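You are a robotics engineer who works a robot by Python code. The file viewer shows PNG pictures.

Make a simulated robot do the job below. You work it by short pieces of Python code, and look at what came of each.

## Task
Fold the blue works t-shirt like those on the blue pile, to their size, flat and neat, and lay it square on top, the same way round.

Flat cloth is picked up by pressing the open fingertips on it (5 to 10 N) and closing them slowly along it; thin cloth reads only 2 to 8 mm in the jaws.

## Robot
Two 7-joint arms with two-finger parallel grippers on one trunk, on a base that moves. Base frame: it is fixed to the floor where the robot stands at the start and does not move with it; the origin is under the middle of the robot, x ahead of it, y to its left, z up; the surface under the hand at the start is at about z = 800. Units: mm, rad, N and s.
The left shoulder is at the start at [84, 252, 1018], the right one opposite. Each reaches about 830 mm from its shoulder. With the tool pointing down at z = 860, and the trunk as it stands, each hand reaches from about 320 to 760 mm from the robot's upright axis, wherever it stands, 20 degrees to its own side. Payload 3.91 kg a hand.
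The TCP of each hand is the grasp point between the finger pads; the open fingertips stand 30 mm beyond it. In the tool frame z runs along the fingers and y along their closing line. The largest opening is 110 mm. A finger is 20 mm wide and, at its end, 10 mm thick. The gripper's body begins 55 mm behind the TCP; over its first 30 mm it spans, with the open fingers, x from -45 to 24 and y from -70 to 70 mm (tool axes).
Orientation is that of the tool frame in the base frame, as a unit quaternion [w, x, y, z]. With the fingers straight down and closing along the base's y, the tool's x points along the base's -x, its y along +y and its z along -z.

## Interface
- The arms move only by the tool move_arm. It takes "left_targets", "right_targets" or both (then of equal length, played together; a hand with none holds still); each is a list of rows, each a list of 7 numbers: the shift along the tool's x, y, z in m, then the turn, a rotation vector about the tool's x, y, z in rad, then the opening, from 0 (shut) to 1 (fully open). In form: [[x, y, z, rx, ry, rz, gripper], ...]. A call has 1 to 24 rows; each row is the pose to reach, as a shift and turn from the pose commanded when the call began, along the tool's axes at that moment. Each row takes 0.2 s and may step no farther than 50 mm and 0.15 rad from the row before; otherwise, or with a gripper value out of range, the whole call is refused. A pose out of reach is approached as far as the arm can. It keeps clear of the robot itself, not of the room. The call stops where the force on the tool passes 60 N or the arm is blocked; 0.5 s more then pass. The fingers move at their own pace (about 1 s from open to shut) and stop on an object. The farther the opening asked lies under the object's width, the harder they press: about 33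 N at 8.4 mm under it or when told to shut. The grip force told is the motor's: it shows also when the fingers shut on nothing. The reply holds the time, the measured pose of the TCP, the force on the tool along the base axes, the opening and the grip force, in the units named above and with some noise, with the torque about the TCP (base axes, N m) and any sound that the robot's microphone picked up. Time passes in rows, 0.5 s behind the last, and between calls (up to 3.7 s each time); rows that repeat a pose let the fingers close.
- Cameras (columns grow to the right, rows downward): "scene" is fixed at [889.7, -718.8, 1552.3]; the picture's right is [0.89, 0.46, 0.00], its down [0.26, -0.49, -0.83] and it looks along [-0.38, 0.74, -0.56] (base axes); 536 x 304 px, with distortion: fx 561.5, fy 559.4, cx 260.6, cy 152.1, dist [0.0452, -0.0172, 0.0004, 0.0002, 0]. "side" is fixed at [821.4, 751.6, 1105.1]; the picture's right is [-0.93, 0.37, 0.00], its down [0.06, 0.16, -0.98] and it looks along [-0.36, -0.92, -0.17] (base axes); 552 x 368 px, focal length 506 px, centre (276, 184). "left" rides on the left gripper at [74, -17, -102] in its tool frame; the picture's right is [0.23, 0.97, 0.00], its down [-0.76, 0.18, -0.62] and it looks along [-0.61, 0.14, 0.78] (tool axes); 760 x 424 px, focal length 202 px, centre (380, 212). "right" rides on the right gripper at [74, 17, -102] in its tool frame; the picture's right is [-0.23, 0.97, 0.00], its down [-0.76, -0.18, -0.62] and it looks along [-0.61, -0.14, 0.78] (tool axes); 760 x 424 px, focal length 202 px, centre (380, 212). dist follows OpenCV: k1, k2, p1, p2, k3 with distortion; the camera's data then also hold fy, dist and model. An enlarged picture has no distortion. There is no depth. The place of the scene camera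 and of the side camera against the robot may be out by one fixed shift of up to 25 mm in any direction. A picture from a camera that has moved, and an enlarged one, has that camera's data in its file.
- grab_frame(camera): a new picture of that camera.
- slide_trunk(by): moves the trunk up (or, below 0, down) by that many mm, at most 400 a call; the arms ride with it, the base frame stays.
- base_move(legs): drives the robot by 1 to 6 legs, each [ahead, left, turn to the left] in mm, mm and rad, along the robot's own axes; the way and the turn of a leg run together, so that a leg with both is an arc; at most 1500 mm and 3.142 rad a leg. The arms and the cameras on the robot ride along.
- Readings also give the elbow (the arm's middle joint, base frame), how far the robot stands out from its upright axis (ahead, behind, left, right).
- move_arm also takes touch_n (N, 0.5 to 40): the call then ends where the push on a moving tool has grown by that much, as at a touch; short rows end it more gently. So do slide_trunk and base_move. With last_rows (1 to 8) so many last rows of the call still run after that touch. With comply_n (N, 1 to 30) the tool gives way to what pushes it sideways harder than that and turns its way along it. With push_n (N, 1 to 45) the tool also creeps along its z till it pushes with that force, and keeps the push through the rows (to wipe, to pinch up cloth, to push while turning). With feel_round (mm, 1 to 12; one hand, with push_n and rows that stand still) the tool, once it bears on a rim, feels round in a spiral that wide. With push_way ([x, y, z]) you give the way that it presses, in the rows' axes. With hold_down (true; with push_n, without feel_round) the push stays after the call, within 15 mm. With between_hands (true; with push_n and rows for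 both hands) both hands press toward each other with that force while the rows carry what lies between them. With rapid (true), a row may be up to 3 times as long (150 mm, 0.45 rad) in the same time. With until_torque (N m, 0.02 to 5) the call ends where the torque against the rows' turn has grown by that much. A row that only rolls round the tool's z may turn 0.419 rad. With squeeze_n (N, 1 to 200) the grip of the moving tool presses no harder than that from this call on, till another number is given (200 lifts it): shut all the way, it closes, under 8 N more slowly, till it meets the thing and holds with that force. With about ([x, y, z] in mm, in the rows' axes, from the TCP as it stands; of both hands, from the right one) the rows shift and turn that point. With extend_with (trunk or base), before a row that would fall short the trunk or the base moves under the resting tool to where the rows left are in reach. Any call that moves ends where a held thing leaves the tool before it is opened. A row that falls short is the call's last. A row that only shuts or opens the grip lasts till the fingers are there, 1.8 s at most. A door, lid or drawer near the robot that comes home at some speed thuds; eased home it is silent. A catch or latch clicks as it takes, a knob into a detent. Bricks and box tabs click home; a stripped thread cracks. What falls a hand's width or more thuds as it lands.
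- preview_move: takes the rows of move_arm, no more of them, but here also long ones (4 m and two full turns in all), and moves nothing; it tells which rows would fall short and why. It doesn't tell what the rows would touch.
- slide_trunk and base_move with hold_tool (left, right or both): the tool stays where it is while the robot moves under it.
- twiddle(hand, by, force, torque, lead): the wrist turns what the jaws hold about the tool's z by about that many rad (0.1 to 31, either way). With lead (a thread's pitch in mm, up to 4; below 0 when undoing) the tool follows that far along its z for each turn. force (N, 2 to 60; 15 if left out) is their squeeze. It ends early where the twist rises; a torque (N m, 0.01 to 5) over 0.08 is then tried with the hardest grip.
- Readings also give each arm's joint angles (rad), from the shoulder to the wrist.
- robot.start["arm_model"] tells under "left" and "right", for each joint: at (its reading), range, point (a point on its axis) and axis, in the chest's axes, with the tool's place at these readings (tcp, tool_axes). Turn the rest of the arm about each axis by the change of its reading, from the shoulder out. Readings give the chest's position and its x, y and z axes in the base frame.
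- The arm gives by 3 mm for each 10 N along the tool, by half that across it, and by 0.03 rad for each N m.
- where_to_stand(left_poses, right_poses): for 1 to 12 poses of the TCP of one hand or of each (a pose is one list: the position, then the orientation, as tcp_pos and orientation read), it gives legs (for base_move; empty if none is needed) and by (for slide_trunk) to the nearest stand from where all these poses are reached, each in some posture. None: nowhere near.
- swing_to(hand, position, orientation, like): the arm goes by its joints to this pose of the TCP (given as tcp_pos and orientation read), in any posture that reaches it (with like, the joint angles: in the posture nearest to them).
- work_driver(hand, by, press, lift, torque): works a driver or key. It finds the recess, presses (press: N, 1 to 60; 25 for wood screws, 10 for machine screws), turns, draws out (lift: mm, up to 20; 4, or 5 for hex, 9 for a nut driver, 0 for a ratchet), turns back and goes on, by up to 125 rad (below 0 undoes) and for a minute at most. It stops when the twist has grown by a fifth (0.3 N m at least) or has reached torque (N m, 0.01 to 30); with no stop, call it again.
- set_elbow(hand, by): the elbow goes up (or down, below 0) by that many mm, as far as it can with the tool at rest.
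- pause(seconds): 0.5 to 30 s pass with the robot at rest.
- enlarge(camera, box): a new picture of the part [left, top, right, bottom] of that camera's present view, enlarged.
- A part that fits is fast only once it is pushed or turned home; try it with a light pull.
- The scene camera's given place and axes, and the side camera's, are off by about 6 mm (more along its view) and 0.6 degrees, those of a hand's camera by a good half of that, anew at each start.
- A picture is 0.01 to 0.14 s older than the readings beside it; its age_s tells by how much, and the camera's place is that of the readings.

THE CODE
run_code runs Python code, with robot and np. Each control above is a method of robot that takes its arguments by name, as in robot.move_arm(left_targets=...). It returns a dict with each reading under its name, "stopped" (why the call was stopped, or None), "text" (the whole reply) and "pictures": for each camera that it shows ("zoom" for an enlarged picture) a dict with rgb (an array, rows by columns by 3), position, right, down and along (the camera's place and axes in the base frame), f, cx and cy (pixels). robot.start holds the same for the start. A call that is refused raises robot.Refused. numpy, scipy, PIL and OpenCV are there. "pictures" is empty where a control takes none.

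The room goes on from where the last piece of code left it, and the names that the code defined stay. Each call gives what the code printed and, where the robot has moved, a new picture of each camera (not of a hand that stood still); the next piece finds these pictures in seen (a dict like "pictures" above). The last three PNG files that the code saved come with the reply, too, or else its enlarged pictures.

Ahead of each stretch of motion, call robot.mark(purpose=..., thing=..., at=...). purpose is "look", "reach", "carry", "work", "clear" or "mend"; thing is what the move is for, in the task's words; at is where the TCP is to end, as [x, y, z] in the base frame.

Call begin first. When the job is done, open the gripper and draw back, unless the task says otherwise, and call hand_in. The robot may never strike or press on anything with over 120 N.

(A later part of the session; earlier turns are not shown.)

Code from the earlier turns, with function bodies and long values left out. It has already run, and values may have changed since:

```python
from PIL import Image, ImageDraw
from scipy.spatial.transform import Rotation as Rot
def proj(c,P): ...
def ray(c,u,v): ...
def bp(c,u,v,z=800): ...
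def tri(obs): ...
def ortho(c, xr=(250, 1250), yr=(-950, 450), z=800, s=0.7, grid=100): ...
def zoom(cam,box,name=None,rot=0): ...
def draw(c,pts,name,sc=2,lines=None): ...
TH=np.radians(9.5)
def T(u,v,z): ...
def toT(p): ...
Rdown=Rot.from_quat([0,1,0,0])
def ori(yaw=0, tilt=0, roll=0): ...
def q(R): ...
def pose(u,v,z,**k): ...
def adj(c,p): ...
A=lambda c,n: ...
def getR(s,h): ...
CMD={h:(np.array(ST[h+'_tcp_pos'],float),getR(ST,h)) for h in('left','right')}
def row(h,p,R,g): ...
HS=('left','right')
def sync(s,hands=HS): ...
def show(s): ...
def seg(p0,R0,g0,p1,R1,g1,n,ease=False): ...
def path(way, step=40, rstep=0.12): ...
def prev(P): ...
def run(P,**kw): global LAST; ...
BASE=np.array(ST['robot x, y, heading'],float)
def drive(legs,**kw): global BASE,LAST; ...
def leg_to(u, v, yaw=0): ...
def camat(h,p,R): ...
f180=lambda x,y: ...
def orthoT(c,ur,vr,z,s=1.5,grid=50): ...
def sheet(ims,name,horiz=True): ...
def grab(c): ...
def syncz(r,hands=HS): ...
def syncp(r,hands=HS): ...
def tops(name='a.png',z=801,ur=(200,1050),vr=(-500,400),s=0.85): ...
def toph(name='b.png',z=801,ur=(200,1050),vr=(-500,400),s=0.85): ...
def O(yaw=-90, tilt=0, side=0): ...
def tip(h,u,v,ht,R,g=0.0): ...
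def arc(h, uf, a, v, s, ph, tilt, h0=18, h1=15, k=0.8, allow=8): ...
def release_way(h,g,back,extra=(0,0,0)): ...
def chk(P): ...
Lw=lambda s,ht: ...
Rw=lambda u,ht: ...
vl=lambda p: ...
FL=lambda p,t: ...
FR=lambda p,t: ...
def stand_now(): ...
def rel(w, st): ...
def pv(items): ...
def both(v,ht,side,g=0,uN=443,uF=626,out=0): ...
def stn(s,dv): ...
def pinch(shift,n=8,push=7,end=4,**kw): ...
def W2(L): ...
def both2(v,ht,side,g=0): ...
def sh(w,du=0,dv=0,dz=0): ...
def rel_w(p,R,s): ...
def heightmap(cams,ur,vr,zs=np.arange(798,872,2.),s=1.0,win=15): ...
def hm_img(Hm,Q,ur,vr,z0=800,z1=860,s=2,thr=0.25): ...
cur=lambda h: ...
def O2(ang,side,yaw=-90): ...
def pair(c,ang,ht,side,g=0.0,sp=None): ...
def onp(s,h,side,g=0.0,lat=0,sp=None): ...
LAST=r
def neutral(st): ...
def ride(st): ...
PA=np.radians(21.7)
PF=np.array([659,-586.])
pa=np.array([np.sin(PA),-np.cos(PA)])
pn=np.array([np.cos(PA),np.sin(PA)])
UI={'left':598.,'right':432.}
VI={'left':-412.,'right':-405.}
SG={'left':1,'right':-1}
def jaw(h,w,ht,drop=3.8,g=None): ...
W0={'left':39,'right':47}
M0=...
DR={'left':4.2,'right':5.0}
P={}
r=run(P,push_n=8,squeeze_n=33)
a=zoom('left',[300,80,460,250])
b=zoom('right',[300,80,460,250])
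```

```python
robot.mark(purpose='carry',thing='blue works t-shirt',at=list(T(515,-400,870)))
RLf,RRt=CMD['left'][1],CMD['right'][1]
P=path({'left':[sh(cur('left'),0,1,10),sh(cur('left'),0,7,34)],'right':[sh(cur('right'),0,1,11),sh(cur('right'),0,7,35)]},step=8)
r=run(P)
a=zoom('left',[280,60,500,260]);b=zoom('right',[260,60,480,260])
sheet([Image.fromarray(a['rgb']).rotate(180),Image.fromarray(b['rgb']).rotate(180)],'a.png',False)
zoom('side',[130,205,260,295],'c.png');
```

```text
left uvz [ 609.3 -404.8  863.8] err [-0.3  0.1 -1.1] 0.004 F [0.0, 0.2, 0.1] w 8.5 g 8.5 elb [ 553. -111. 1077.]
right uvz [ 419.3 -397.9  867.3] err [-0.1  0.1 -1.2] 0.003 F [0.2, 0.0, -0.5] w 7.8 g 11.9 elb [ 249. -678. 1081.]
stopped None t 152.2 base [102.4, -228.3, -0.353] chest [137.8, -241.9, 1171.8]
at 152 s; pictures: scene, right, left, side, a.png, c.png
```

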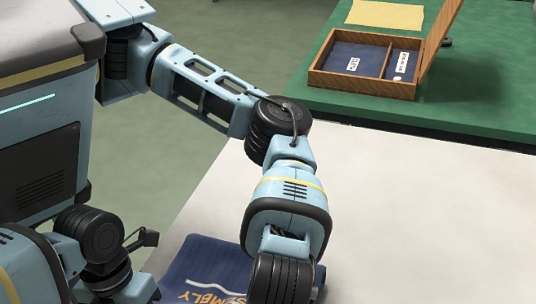

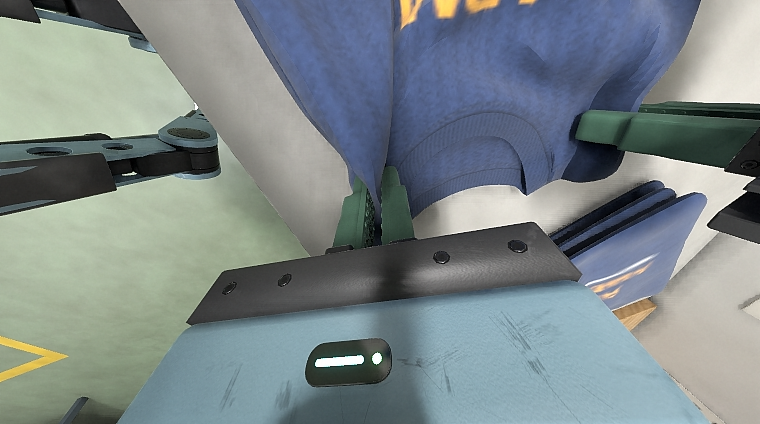

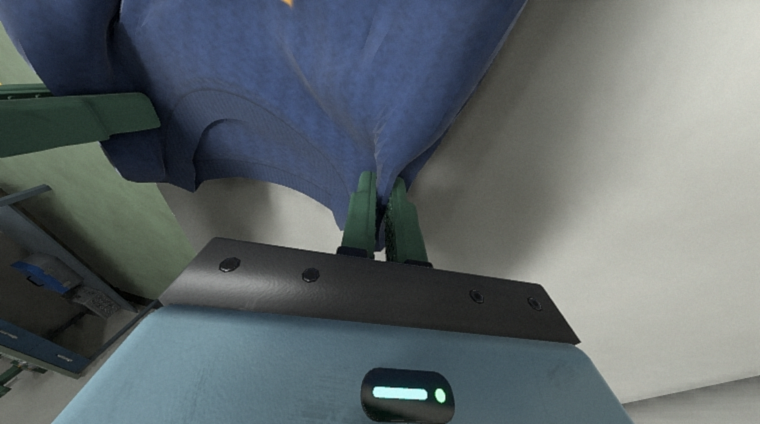

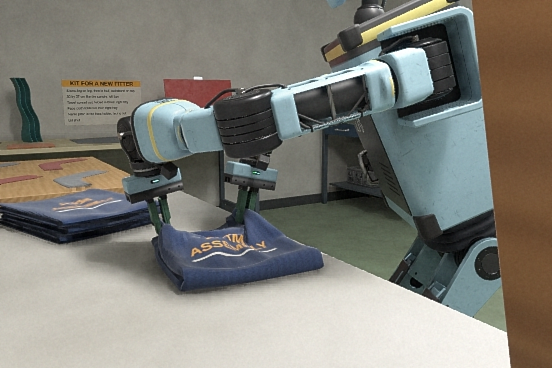

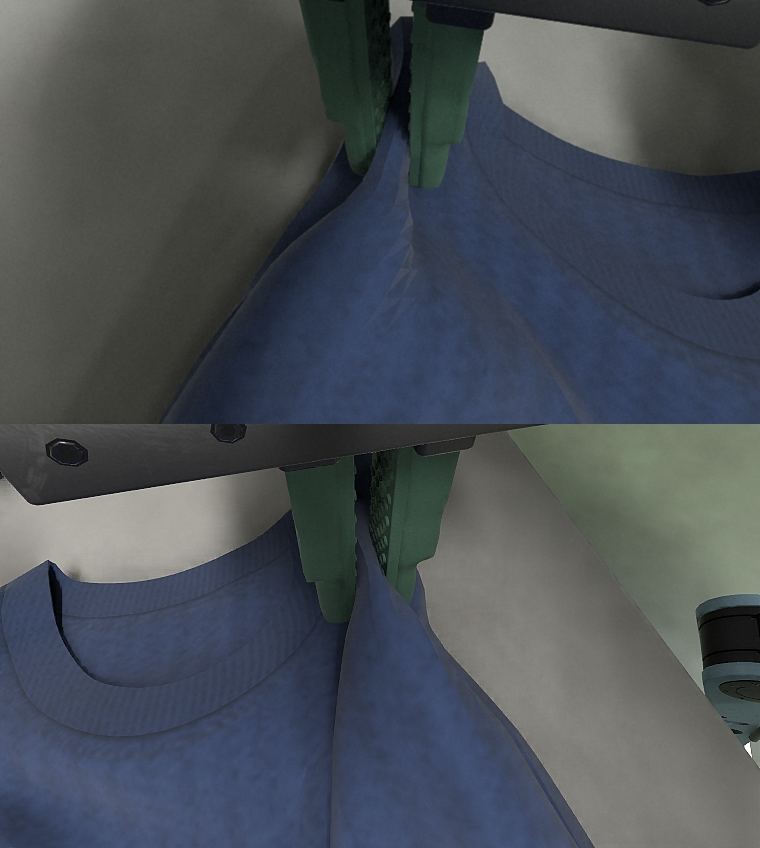

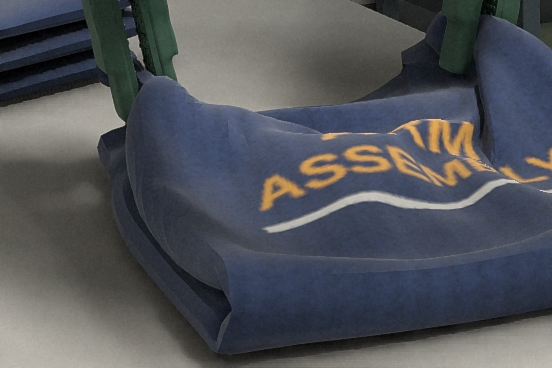

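```python
SP=177.5
def pr(c,ang,ht,side,roll=0,g=0.0,sp=None):
    sp=sp or SP;n=np.array([np.cos(np.radians(ang)),np.sin(np.radians(ang))]);o=[]
    for h,s in(('left',1),('right',-1)):
        R=Rot.from_euler('z',TH+np.radians(ang))*Rot.from_euler('x',np.radians(side))*Rot.from_euler('y',np.radians(s*roll))*Rot.from_euler('z',-np.pi/2)*Rdown
        o.append(tip(h,*(np.array(c)+s*n*sp/2),ht,R,g))
    return o
def WW(L): return {'left':[a for a,_ in L],'right':[b for _,b in L]}
print([toT(w[0]).round(1) for w in pr((515,-401.5),-2,34,0,12)],[(CMD[h][1].inv()*w[1]).magnitude().round(3) for h,w in zip(HS,pr((515,-401.5),-2,34,0,12))])
P=path(WW([pr((516,-380),-2,95,-8,7),pr((518,-345),-2,180,-18,2)]),step=16)
full=path(WW([pr((516,-380),-2,95,-8,7),pr((518,-345),-2,180,-18,2),pr((525,-335),0,260,-25),pr((545,-350),8,325,-30),pr((578,-378),21.7,385,-30)]),step=16)
chk(full)
if chk(P):
    r=run(P)
    a=zoom('left',[230,40,530,280]);b=zoom('right',[230,40,530,280])
    sheet([Image.fromarray(a['rgb']).rotate(180),Image.fromarray(b['rgb']).rotate(180)],'a.png',False)
    zoom('side',[120,140,360,300],'c.png')
```

```text
Traceback (most recent call last):
  File "code77", line 10, in <module>
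    print([toT(w[0]).round(1) for w in pr((515,-401.5),-2,34,0,12)],[(CMD[h][1].inv()*w[1]).magnitude().round(3) for h,w in zip(HS,pr((515,-401.5),-2,34,0,12))])
                                                                     ^^^^^^^^^^^^^^^^^^^^^^^^^^^^^^^^^^^^^^^^
AttributeError: 'float' object has no attribute 'round'
at 152 s; pictures: none, as the robot has not moved
```

```python
print([toT(w[0]).round(1) for w in pr((515,-401.5),-2,34,0,12)],[round((CMD[h][1].inv()*w[1]).magnitude(),3) for h,w in zip(HS,pr((515,-401.5),-2,34,0,12))])
P=path(WW([pr((516,-380),-2,95,-8,7),pr((518,-345),-2,180,-18,2)]),step=16)
full=path(WW([pr((516,-380),-2,95,-8,7),pr((518,-345),-2,180,-18,2),pr((525,-335),0,260,-25),pr((545,-350),8,325,-30),pr((578,-378),21.7,385,-30)]),step=16)
chk(full)
if chk(P):
    r=run(P)
    a=zoom('left',[230,40,530,280]);b=zoom('right',[230,40,530,280])
    sheet([Image.fromarray(a['rgb']).rotate(180),Image.fromarray(b['rgb']).rotate(180)],'a.png',False)
    zoom('side',[120,140,360,300],'c.png')
```

```text
[array([ 609.9, -404.8,  863.8]), array([ 420.1, -398.2,  865.8])] [0.019, 0.021]
28 right hand would fall short: row 12, 13, 14, 15, 16, 17, 18, 19, 20, 21, 22, 23, 24 (row 12: the arm would meet the robot's body; short by 6.0 mm and 0.017 rad; another posture of the arm reaches the last pose; with extend_with the robot looks for a place from which the rows are in reach)
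11 every row is in reach
left uvz [ 607.4 -338.  1007.2] err [-0.8  0.8 -1.8] 0.007 F [-0.2, 0.7, -0.6] w 8.4 g 8.1 elb [ 561.   17. 1126.]
right uvz [ 429.1 -332.2 1010. ] err [ 0.4  0.5 -1. ] 0.002 F [1.0, 0.7, -0.5] w 7.7 g 12.2 elb [ 308. -558. 1222.]
stopped None t 155.0 base [102.4, -228.2, -0.353] chest [137.8, -241.9, 1171.7]
at 156 s; pictures: scene, right, left, side, a.png, c.png
```

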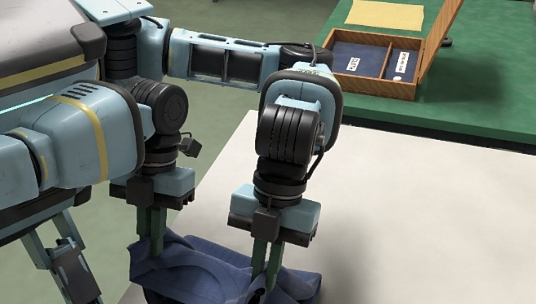

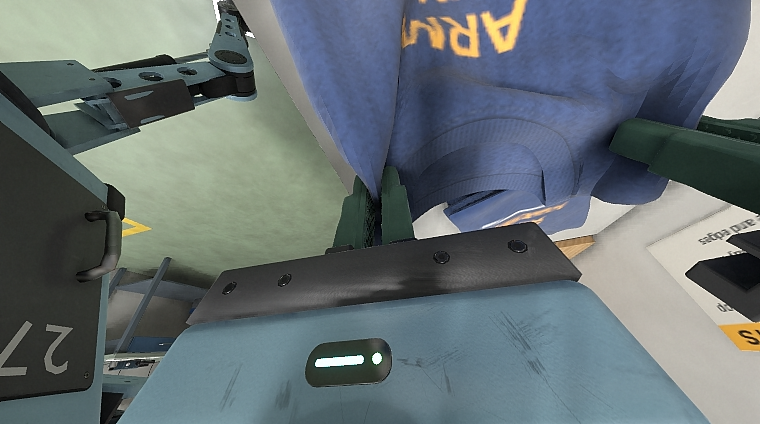

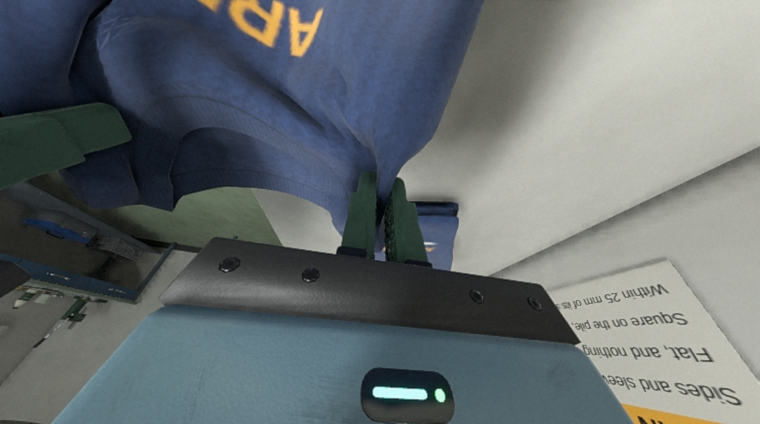

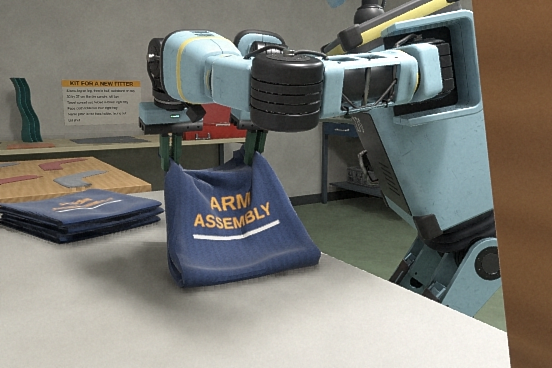

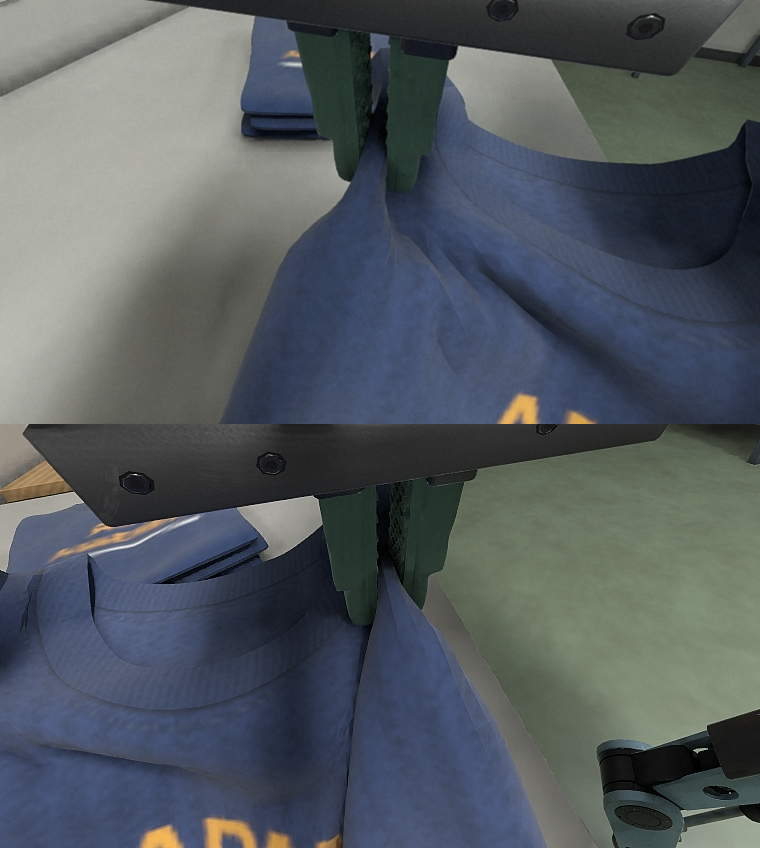

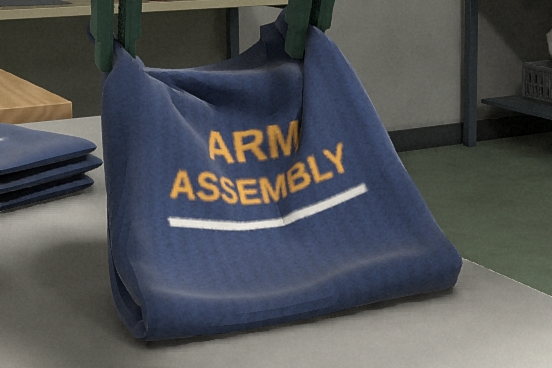

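```python
zoom('scene',[115,200,335,304],'a.png')
for top in [((600,-410),),((620,-440),)]:
    c=top[0];full=path(WW([pr((545,-360),2,255,-24),pr((575,-385),10,320,-28),pr(c,21.7,385,-30)]),step=16);chk(full)
print(PF+pa*-20,stand_now())
```

```text
17 right hand would fall short: row 6, 7, 8, 9, 10, 11, 12, 13 (row 6: the arm would meet the robot's body; short by 12.0 mm and 0.017 rad; another posture of the arm reaches the last pose; with extend_with the robot looks for a place from which the rows are in reach)
18 right hand would fall short: row 6, 7, 8, 9, 10, 11, 12 (row 6: the arm would meet the robot's body; short by 12.0 mm and 0.017 rad; another posture of the arm reaches the last pose; with extend_with the robot looks for a place from which the rows are in reach)
[ 651.60506485 -567.41734857] (np.float64(63.20014385868), np.float64(-242.152001470651), np.float64(-29.72541016811806))
at 156 s; pictures: scene, side, a.png
```

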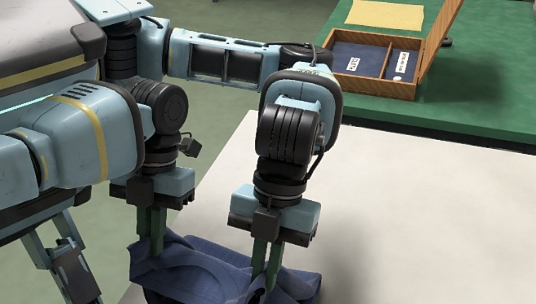

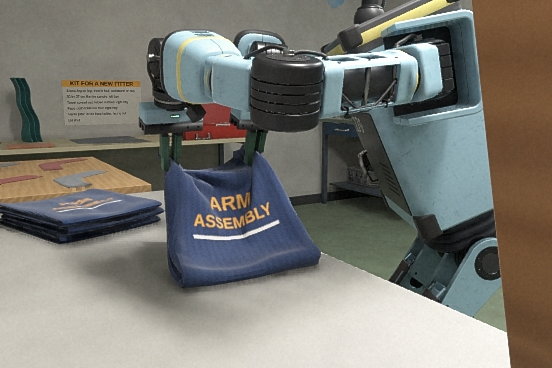

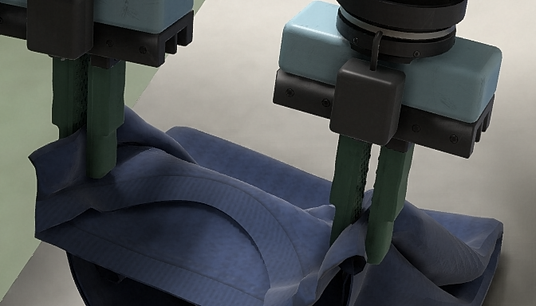

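```python
best=None
for L in [[pr((550,-385),2,235,-18),pr((590,-420),10,305,-22),pr((620,-440),21.7,385,-30)],[pr((560,-405),3,235,-16),pr((600,-435),11,305,-20),pr((622,-450),21.7,385,-28)]]:
    P=path(WW(L),step=12)
    if chk(P): best=L;break
if best:
    r=run(P);zoom('side',[60,60,360,300],'c.png');zoom('scene',[115,150,400,304],'a.png')
```

```text
23 every row is in reach
left uvz [ 697.3 -393.7 1209.6] err [ 0.4 -0.4 -1.9] 0.006 F [-0.9, 0.1, -0.4] w 8.2 g 8.0 elb [ 566.  -57. 1219.]
right uvz [ 532.6 -459.4 1211.7] err [ 0.7 -0.4 -1.8] 0.003 F [0.9, 1.3, -0.6] w 7.7 g 10.9 elb [ 258. -563. 1343.]
stopped None t 160.6 base [102.4, -228.3, -0.353] chest [138.0, -242.2, 1170.6]
at 161 s; pictures: scene, right, left, side, c.png, a.png
```

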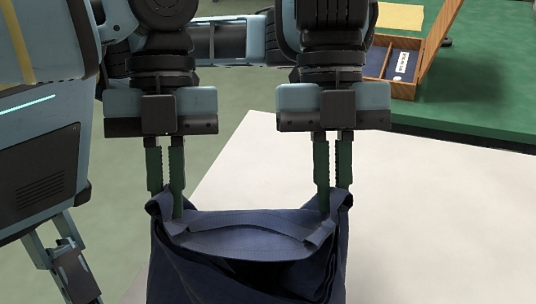

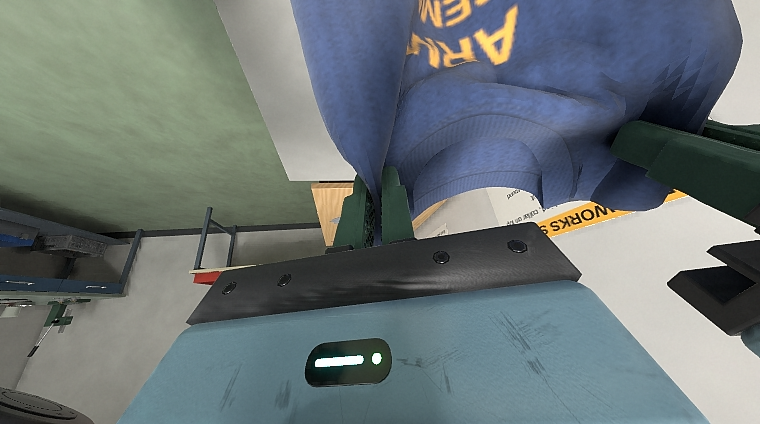

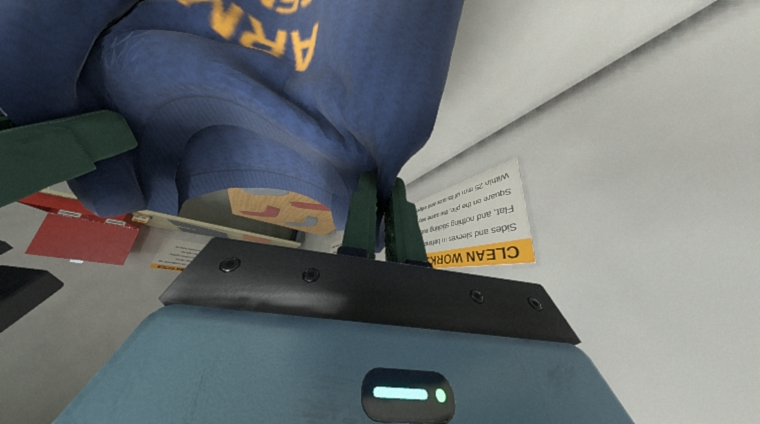

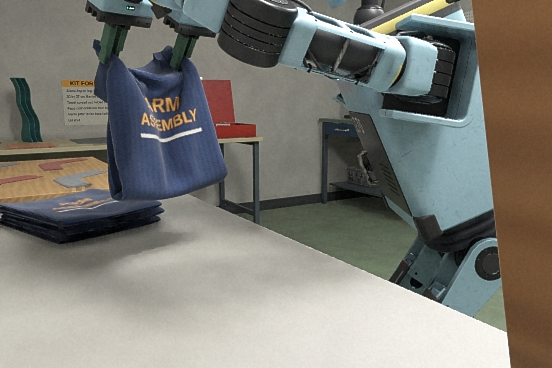

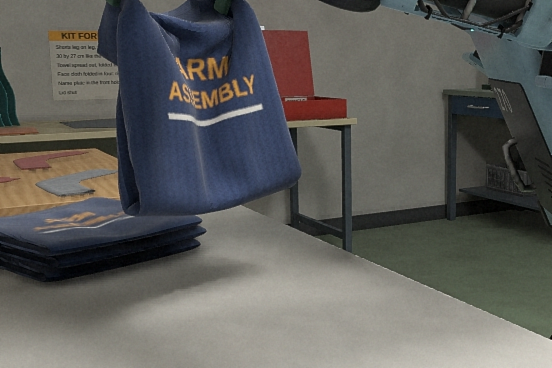

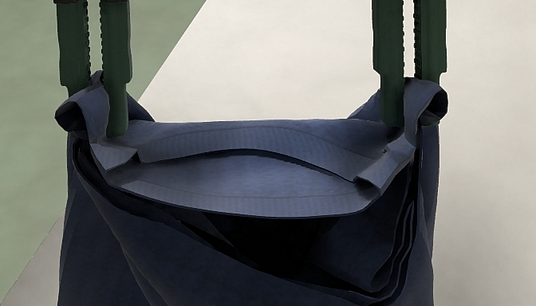

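```python
def bright(c,g=0.6): return Image.fromarray((255*(c['rgb']/255.)**g).astype(np.uint8))
a=zoom('scene',[140,180,260,304]);b=zoom('scene',[250,180,370,304]);sheet([bright(a),bright(b)],'a.png')
a=zoom('side',[80,25,180,125]);b=A(zoom('side',[90,110,240,215]),'side');sheet([bright(a),bright(b)],'b.png')
sdc=A(grab('side'),'side')
for p in[(112,196),(122,200),(170,197),(226,175)]:
    d=ray(sdc,*p);c=sdc['position'];dT,cT=toT(d),toT(c)
    print(p,[(cT+dT*((s-(cT[:2]-PF)@pa)/(dT[:2]@pa))).round() for s in(-170,-200)])
```

```text
(112, 196) [array([ 712., -382.,  935.]), array([ 720., -347.,  941.])]
(122, 200) [array([ 691., -390.,  923.]), array([ 700., -354.,  930.])]
(170, 197) [array([ 579., -435.,  910.]), array([ 591., -398.,  917.])]
(226, 175) [array([ 414., -501.,  936.]), array([ 433., -461.,  942.])]
at 161 s; pictures: a.png, b.png
```

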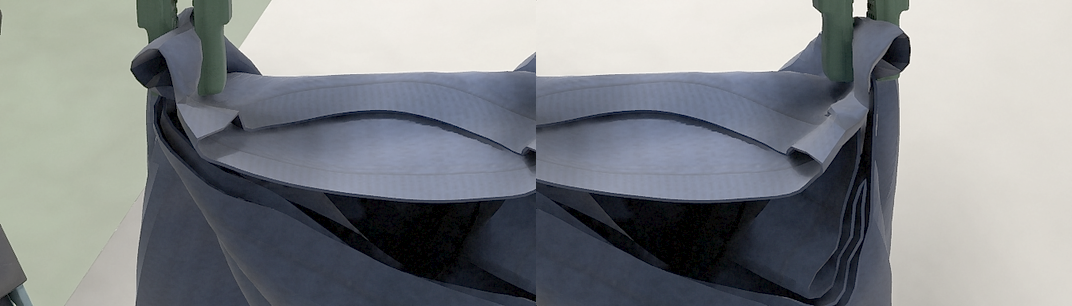

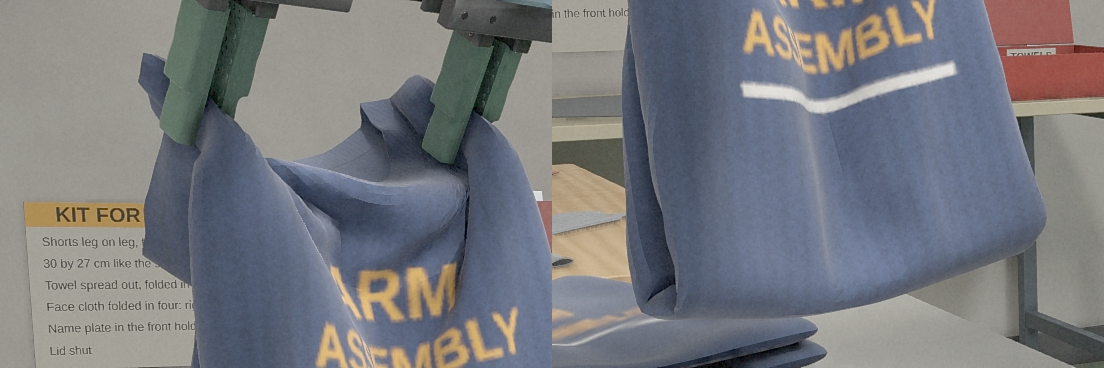

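```python
def op(s,h,side,dang=0,lat=0,roll=0,g=0.0,sp=None): return pr(PF+pa*s+pn*lat,np.degrees(PA)+dang,50+h,side,roll,g,sp)
for s0 in [(110,-410,-30),(125,-440,-30)]:
    it=[(s0,*op(20,300,-30,6)),(s0,*op(45,260,-30,6)),(s0,*op(90,225,-30,4)),(s0,*op(135,185,-28,2)),(s0,*op(170,150,-25)),(s0,*op(195,125,-25))]
    print(s0);pv(it)
for s0 in [(165,-690,-30),(150,-700,-28),(140,-720,-30)]:
    it=[neutral(s0),(s0,*op(195,125,-22)),(s0,*op(170,150,-22)),(s0,*op(170,150,-10)),(s0,*op(291,10,0)),(s0,*op(291,10,0,g=0.4,sp=260))]
    print(s0);pv(it)
```

```text
(110, -410, -30)
left hand would fall short: row 6 (row 6: the arm is stretched; short by 18.0 mm and 0.0 rad; no clear posture reaches the last pose from here; it does with the base 100.0 mm ahead and 0.0 to the left; it does with the tool turned by [-0.14, -0.471, 0.157] rad about the base axes; with extend_with the robot looks for a place from which the rows are in reach)
(125, -440, -30)
every row is in reach
(165, -690, -30)
right hand would fall short: row 2, 3, 4 (row 2: the arm would meet the robot's body; short by 31.0 mm and 0.105 rad; another posture of the arm reaches the last pose; with extend_with the robot looks for a place from which the rows are in reach)
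(150, -700, -28)
left hand would fall short: row 6 (row 6: the arm is stretched; short by 11.0 mm and 0.0 rad; the last pose is in reach with the trunk moved by -50.0 mm; with extend_with the robot looks for a place from which the rows are in reach)
right hand would fall short: row 2, 3, 4 (row 2: the arm would meet the robot's body; short by 31.0 mm and 0.105 rad; another posture of the arm reaches the last pose; with extend_with the robot looks for a place from which the rows are in reach)
(140, -720, -30)
right hand would fall short: row 2, 3, 4, 5 (row 2: the arm would meet the robot's body; short by 69.0 mm and 0.209 rad; another posture of the arm reaches the last pose; with extend_with the robot looks for a place from which the rows are in reach)
at 161 s; pictures: scene, side
```

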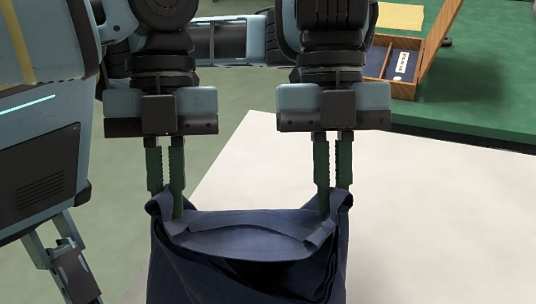

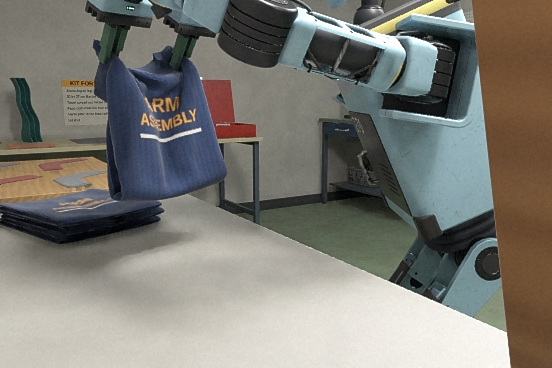

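```python
robot.mark(purpose='carry',thing='blue works t-shirt onto the blue pile',at=list(T(*(PF+pa*291),890)))
sA=(125,-438,stand_now()[2])
l,x=op(18,305,-30,6)
P=path({'left':[rel(l,sA)],'right':[rel(x,sA)]},step=10,rstep=0.03)
if chk(P):
    r=run(P)
    r=drive([leg_to(*sA)]);syncp(r);print(stand_now())
    for h in HS:
        t=toT(CMD[h][0]+CMD[h][1].apply([0,0,30]));print(h,round((t[:2]-PF)@pa),round((t[:2]-PF)@pn),round(t[2]))
    zoom('side',[0,30,280,260],'c.png');bright(zoom('side',[30,150,200,255])).save('a.png')
```

```text
6 every row is in reach
left uvz [ 674.9 -352.4 1179.9] err [-0.6 -0.2 -1.6] 0.004 F [-0.6, 0.0, -0.4] w 8.1 g 8.0 elb [ 565.   -3. 1200.]
right uvz [ 519.3 -435.5 1182.3] err [ 1.1 -0.5 -1.2] 0.003 F [1.0, 1.2, -0.3] w 7.7 g 11.5 elb [ 259. -572. 1338.]
stopped None t 163.1 base [102.4, -228.3, -0.353] chest [137.9, -242.2, 1171.0]
left uvz [ 735.3 -551.9 1179.6] err [ 1.5  1.9 -1.9] 0.003 F [-0.6, 0.2, -0.9] w 8.1 g 7.6 elb [ 627. -203. 1200.]
right uvz [ 578.3 -634.  1182.4] err [ 2.5  1.2 -1.1] 0.001 F [1.1, 1.1, -0.3] w 7.7 g 11.6 elb [ 318. -770. 1338.]
stopped None t 165.6 base [192.8, -412.3, -0.361] chest [230.1, -425.4, 1171.3]
(np.float64(122.10673608002084), np.float64(-438.4667319237392), np.float64(-30.18377640422272))
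left 11 85 1154
right 30 -91 1156
at 166 s; pictures: scene, right, left, side, c.png, a.png
```

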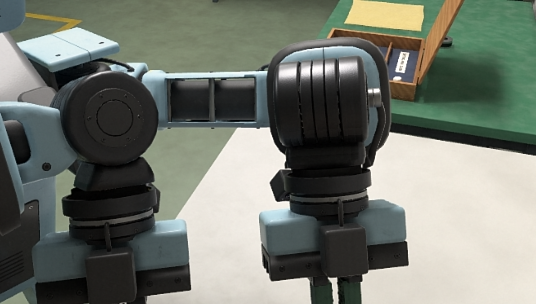

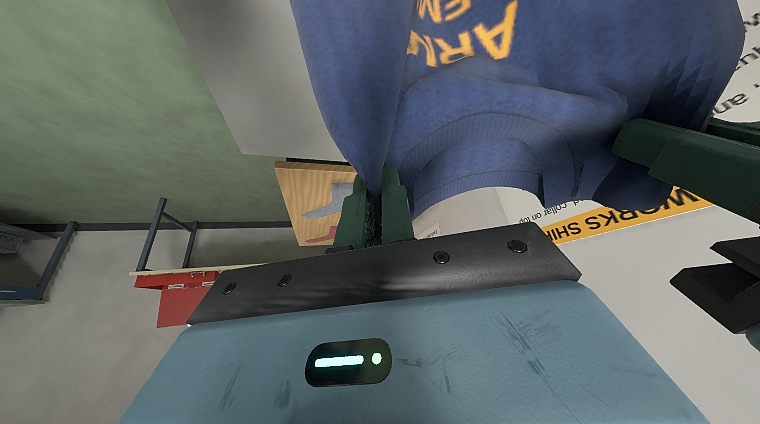

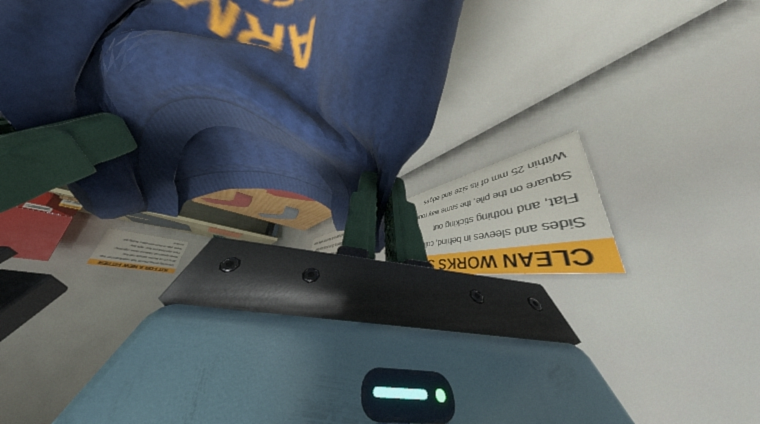

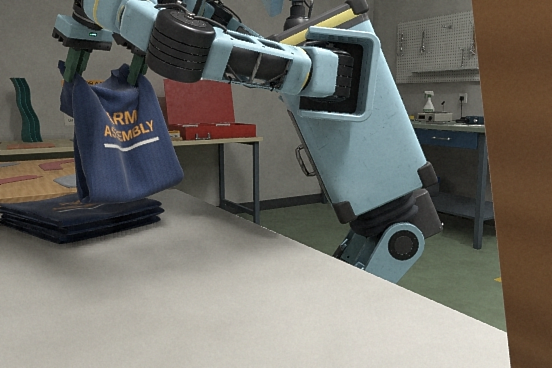

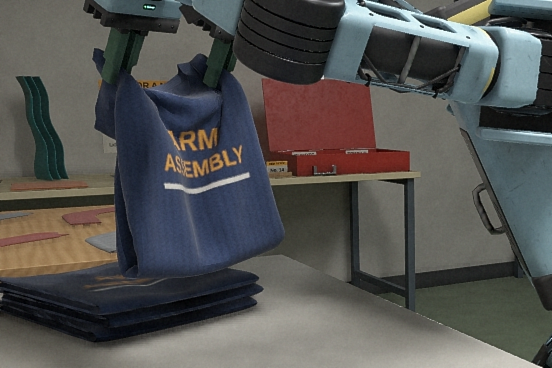

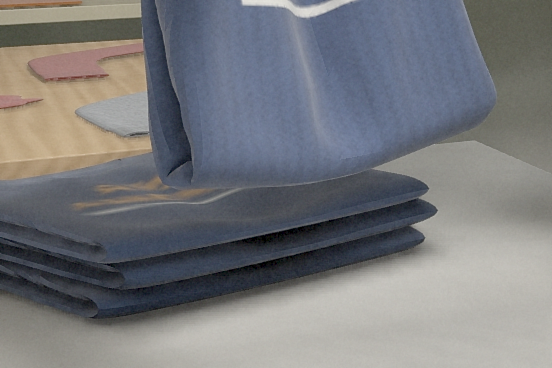

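```python
sdc=A(grab('side'),'side')
def PP(s,n,z): return T(*(PF+pa*s+pn*n),z)
print('tips',[proj(sdc,CMD[h][0]+CMD[h][1].apply([0,0,30])).round(1) for h in HS])
print('pile',[proj(sdc,PP(0,n,846)).round(1) for n in(139,-139)])
def onplane(c,px,n0):
    dT,cT=toT(ray(c,*px)),toT(c['position']);p=cT+dT*((n0-(cT[:2]-PF)@pn)/(dT[:2]@pn));return round((p[:2]-PF)@pa),round(p[2])
for nm,px,ns in[('pile far',(62,226),(139,)),('pile near',(162,207),(-139,)),('far',(88,203),(120,135)),('near',(183,178),(-120,-135)),('mid',(130,203),(0,))]:
    print(nm,[onplane(sdc,px,n) for n in ns])
zoom('side',[50,50,160,110],'a.png');
```

```text
tips [array([70.3, 83.3]), array([133.4,  83.6])]
pile [array([ 61.2, 229.6]), array([163.1, 207. ])]
pile far [(-5, 855)]
pile near [(4, 845)]
far [(-79, 910), (-103, 915)]
near [(-101, 932), (-84, 929)]
mid [(-54, 886)]
at 167 s; pictures: a.png
```

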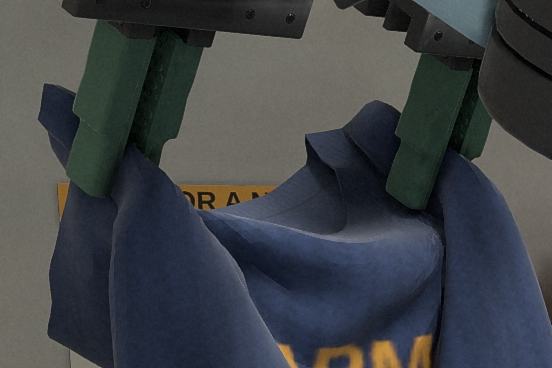

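```python
P=path(WW([op(52,283,-30,5),op(66,266,-30,5),op(100,238,-30,4),op(138,200,-28,2)]),step=9)
if chk(P):
    r=run(P)
    zoom('side',[0,60,230,260],'c.png');zs=A(zoom('side',[30,160,190,255]),'side');bright(zs).save('a.png')
```

```text
21 every row is in reach
left uvz [ 784.9 -666.3 1076.7] err [-0.6 -0.7 -0.3] 0.003 F [-0.6, -0.1, -0.2] w 8.1 g 7.4 elb [ 627. -313. 1162.]
right uvz [ 622.7 -737.5 1078.1] err [-0.3 -0.6 -0.9] 0.004 F [1.1, 1.0, -0.5] w 7.7 g 11.5 elb [ 329. -825. 1275.]
stopped None t 171.9 base [192.8, -412.4, -0.361] chest [230.2, -426.2, 1171.2]
at 172 s; pictures: scene, right, left, side, c.png, a.png
```

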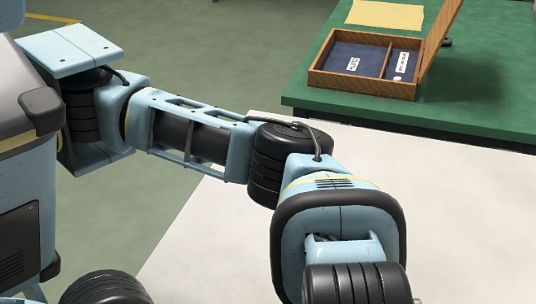

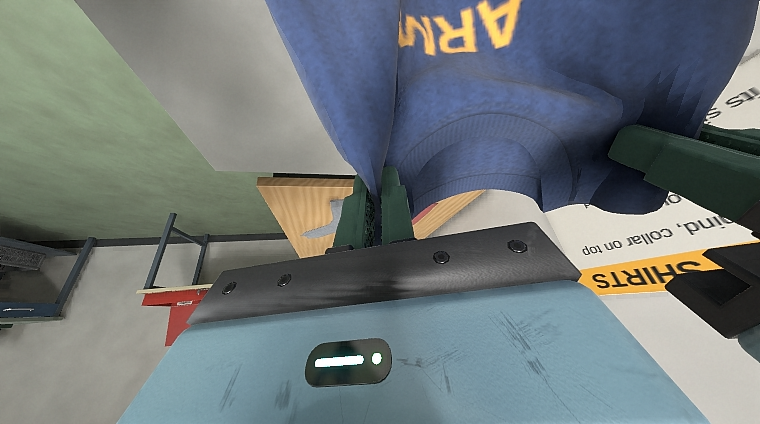

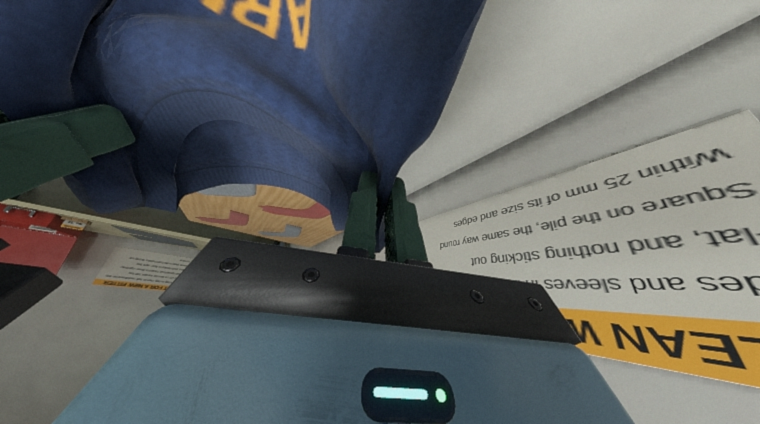

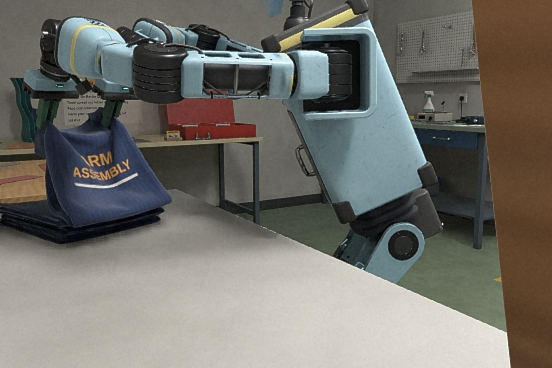

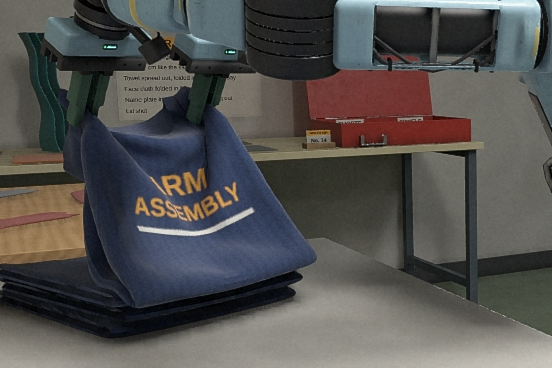

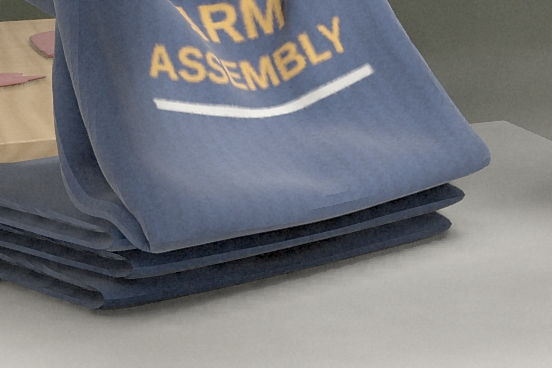

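```python
P=path(WW([op(160,194,-30,1),op(188,178,-30,0)]),step=8)
if chk(P):
    r=run(P)
    zs=A(zoom('side',[30,160,190,255]),'side');bright(zs).save('a.png')
```

```text
8 every row is in reach
left uvz [ 805.6 -714.6 1053.7] err [ 0.3 -0.6 -0.8] 0.006 F [-0.8, 0.3, -0.5] w 8.1 g 7.5 elb [ 610. -370. 1160.]
right uvz [ 640.5 -779.7 1055.6] err [ 0.  -0.2 -0.9] 0.005 F [1.1, 1.3, -0.3] w 7.7 g 11.3 elb [ 332. -830. 1258.]
stopped None t 174.3 base [192.8, -412.4, -0.361] chest [230.2, -426.1, 1171.5]
at 175 s; pictures: scene, right, left, side, a.png
```

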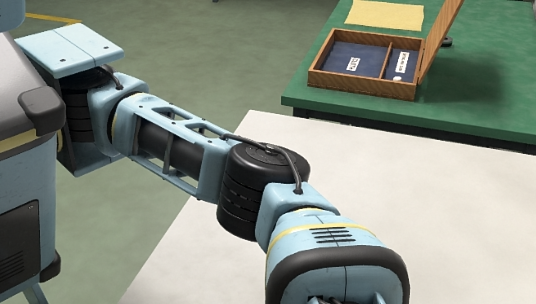

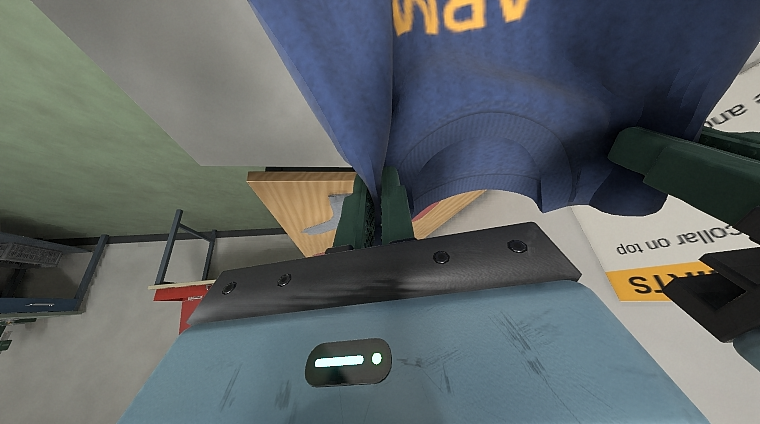

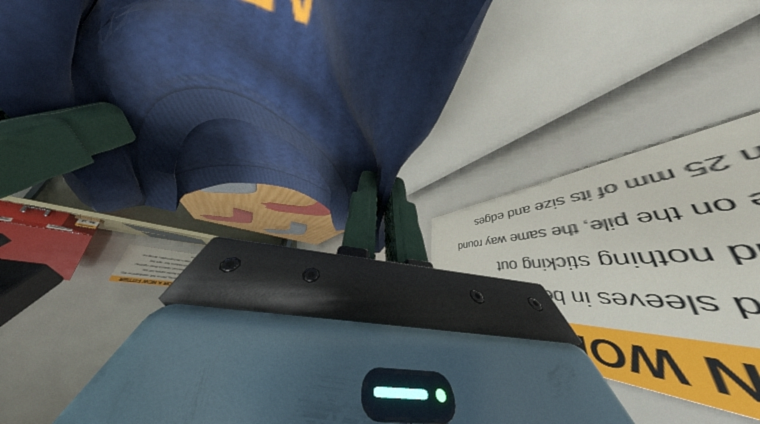

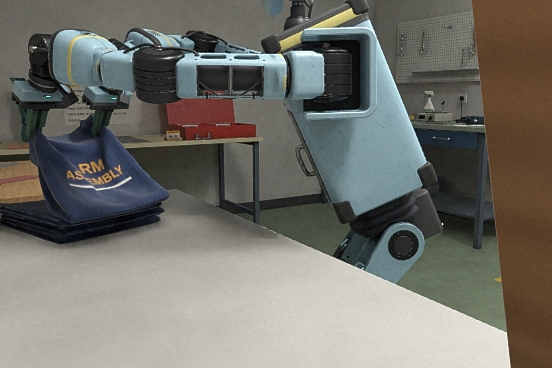

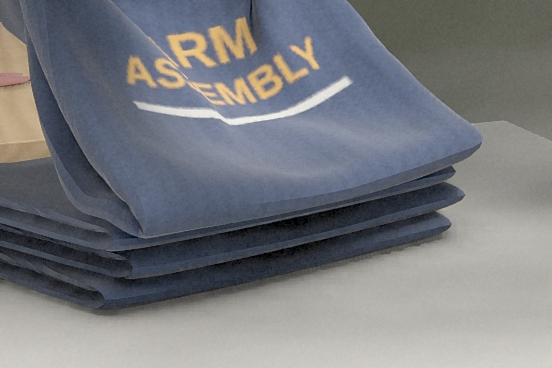

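```python
P=path(WW([op(218,170,-34,0)]),step=6)
ok=chk(P)
if not ok:
    P=path(WW([op(218,170,-40,0)]),step=6);ok=chk(P)
if ok:
    r=run(P)
    zs=A(zoom('side',[30,160,190,255]),'side');bright(zs).save('a.png')
```

```text
5 every row is in reach
left uvz [ 815.2 -741.  1045.1] err [-0.5 -1.  -0.3] 0.006 F [-0.8, 0.3, -0.5] w 8.1 g 7.5 elb [ 600. -394. 1155.]
right uvz [ 651.2 -805.5 1046.4] err [ 0.2  0.3 -1. ] 0.005 F [0.9, 1.4, 0.1] w 7.7 g 11.6 elb [ 334. -832. 1251.]
stopped None t 176.4 base [192.8, -412.4, -0.361] chest [230.3, -426.0, 1171.5]
at 177 s; pictures: scene, right, left, side, a.png
```

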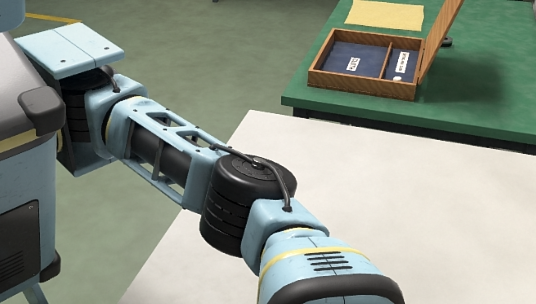

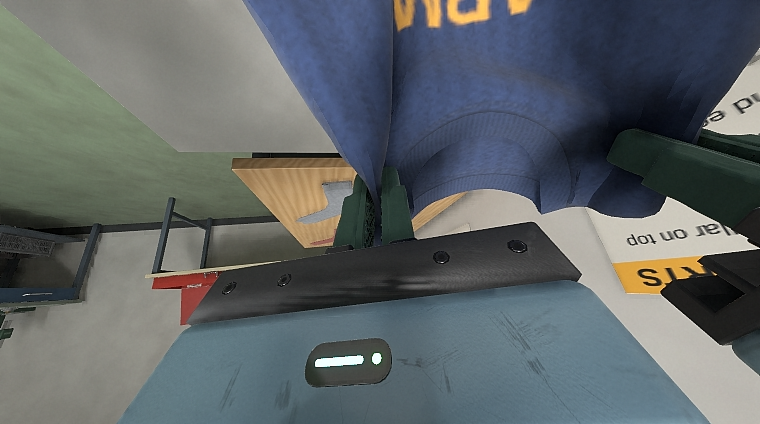

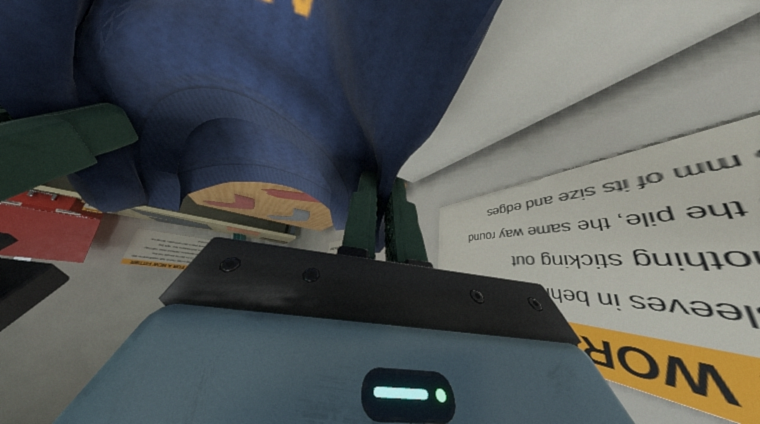

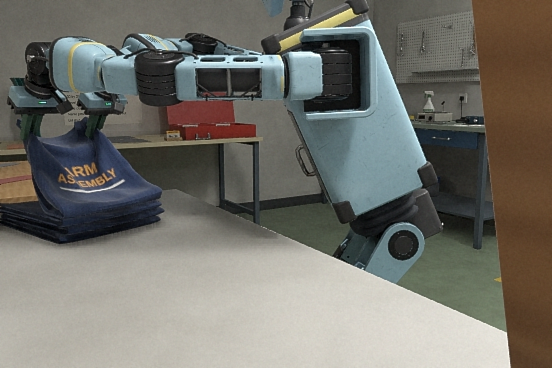

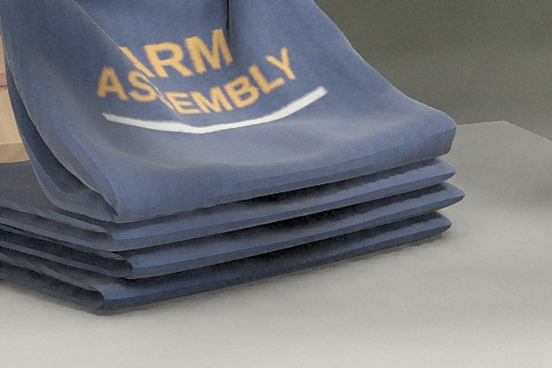

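```python
now=stand_now()
pv([(now,*op(228,150,-34)),(now,*op(238,130,-36))])
for s0 in [(170,-590,-30),(175,-620,-30),(175,-600,-36),(185,-640,-30)]:
    it=[(s0,cur('left'),cur('right')),(s0,*op(238,130,-24)),(s0,*op(260,80,-14)),(s0,*op(287,15,-6)),(s0,*op(287,10,-6,g=0.4,sp=225))]
    print(s0);pv(it)
```

```text
every row is in reach
(170, -590, -30)
left hand would fall short: row 5 (row 5: the arm is stretched; short by 16.0 mm and 0.0 rad; the last pose is in reach with the trunk moved by -50.0 mm; with extend_with the robot looks for a place from which the rows are in reach)
(175, -620, -30)
every row is in reach
(175, -600, -36)
every row is in reach
(185, -640, -30)
every row is in reach
at 177 s; pictures: scene, side
```

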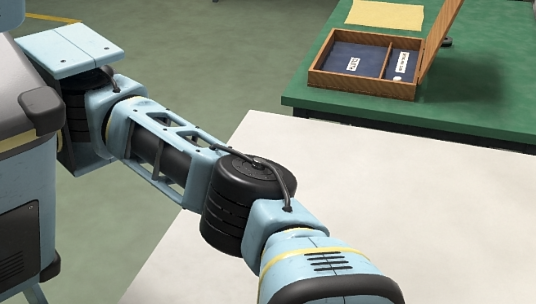

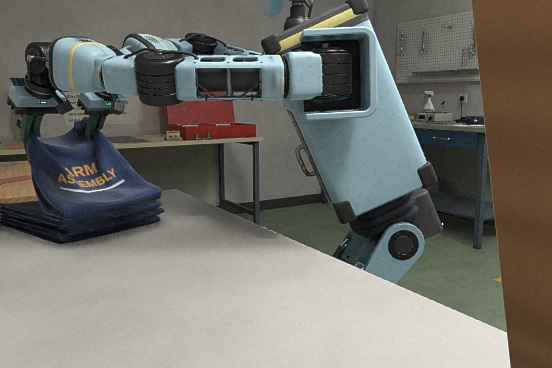

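```python
zl=A(zoom('side',[310,170,450,290],'a.png'),'side')
hd=BASE[2];fw=np.array([np.cos(hd),np.sin(hd),0]);lf=np.array([-np.sin(hd),np.cos(hd),0]);b0=np.array([*BASE[:2],0])
for px in[(337,250),(350,232),(386,226),(368,266),(335,205),(345,222)]:
    d=ray(sdc,*px);o=[]
    for lat in(-100,100,180):
        p=sdc['position']+d*((lat-(sdc['position']-b0)@lf)/(d@lf));o.append((lat,round((p-b0)@fw),round(p[2]),'u',round(toT(p)[0])))
    print(px,o)
for s0 in [(175,-670,-30),(175,-690,-30)]:
    it=[(s0,*op(238,130,-30)),(s0,*op(260,80,-14)),(s0,*op(287,15,0)),(s0,*op(287,10,0,g=0.4,sp=235))]
    print(s0);pv(it)
pv([(now,*op(238,130,-30))])
```

```text
(337, 250) [(-100, -13, 684, 'u', 61), (100, 14, 745, 'u', 184), (180, 24, 770, 'u', 234)]
(350, 232) [(-100, -50, 737, 'u', 29), (100, -18, 791, 'u', 157), (180, -5, 812, 'u', 208)]
(386, 226) [(-100, -153, 753, 'u', -60), (100, -106, 805, 'u', 80), (180, -88, 825, 'u', 137)]
(368, 266) [(-100, -104, 635, 'u', -18), (100, -64, 703, 'u', 117), (180, -48, 730, 'u', 171)]
(335, 205) [(-100, -6, 817, 'u', 66), (100, 20, 859, 'u', 189), (180, 30, 876, 'u', 238)]
(345, 222) [(-100, -35, 767, 'u', 41), (100, -5, 816, 'u', 168), (180, 7, 836, 'u', 218)]
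(175, -670, -30)
every row is in reach
(175, -690, -30)
right hand would fall short: row 1 (row 1: the arm would meet the robot's body; short by 12.0 mm and 0.0 rad; another posture of the arm reaches the last pose; with extend_with the robot looks for a place from which the rows are in reach)
left hand would fall short: row 1 (row 1: the arm is stretched; short by 6.0 mm and 0.017 rad; the last pose is in reach with the trunk moved by -50.0 mm; with extend_with the robot looks for a place from which the rows are in reach)
at 177 s; pictures: scene, side, a.png
```

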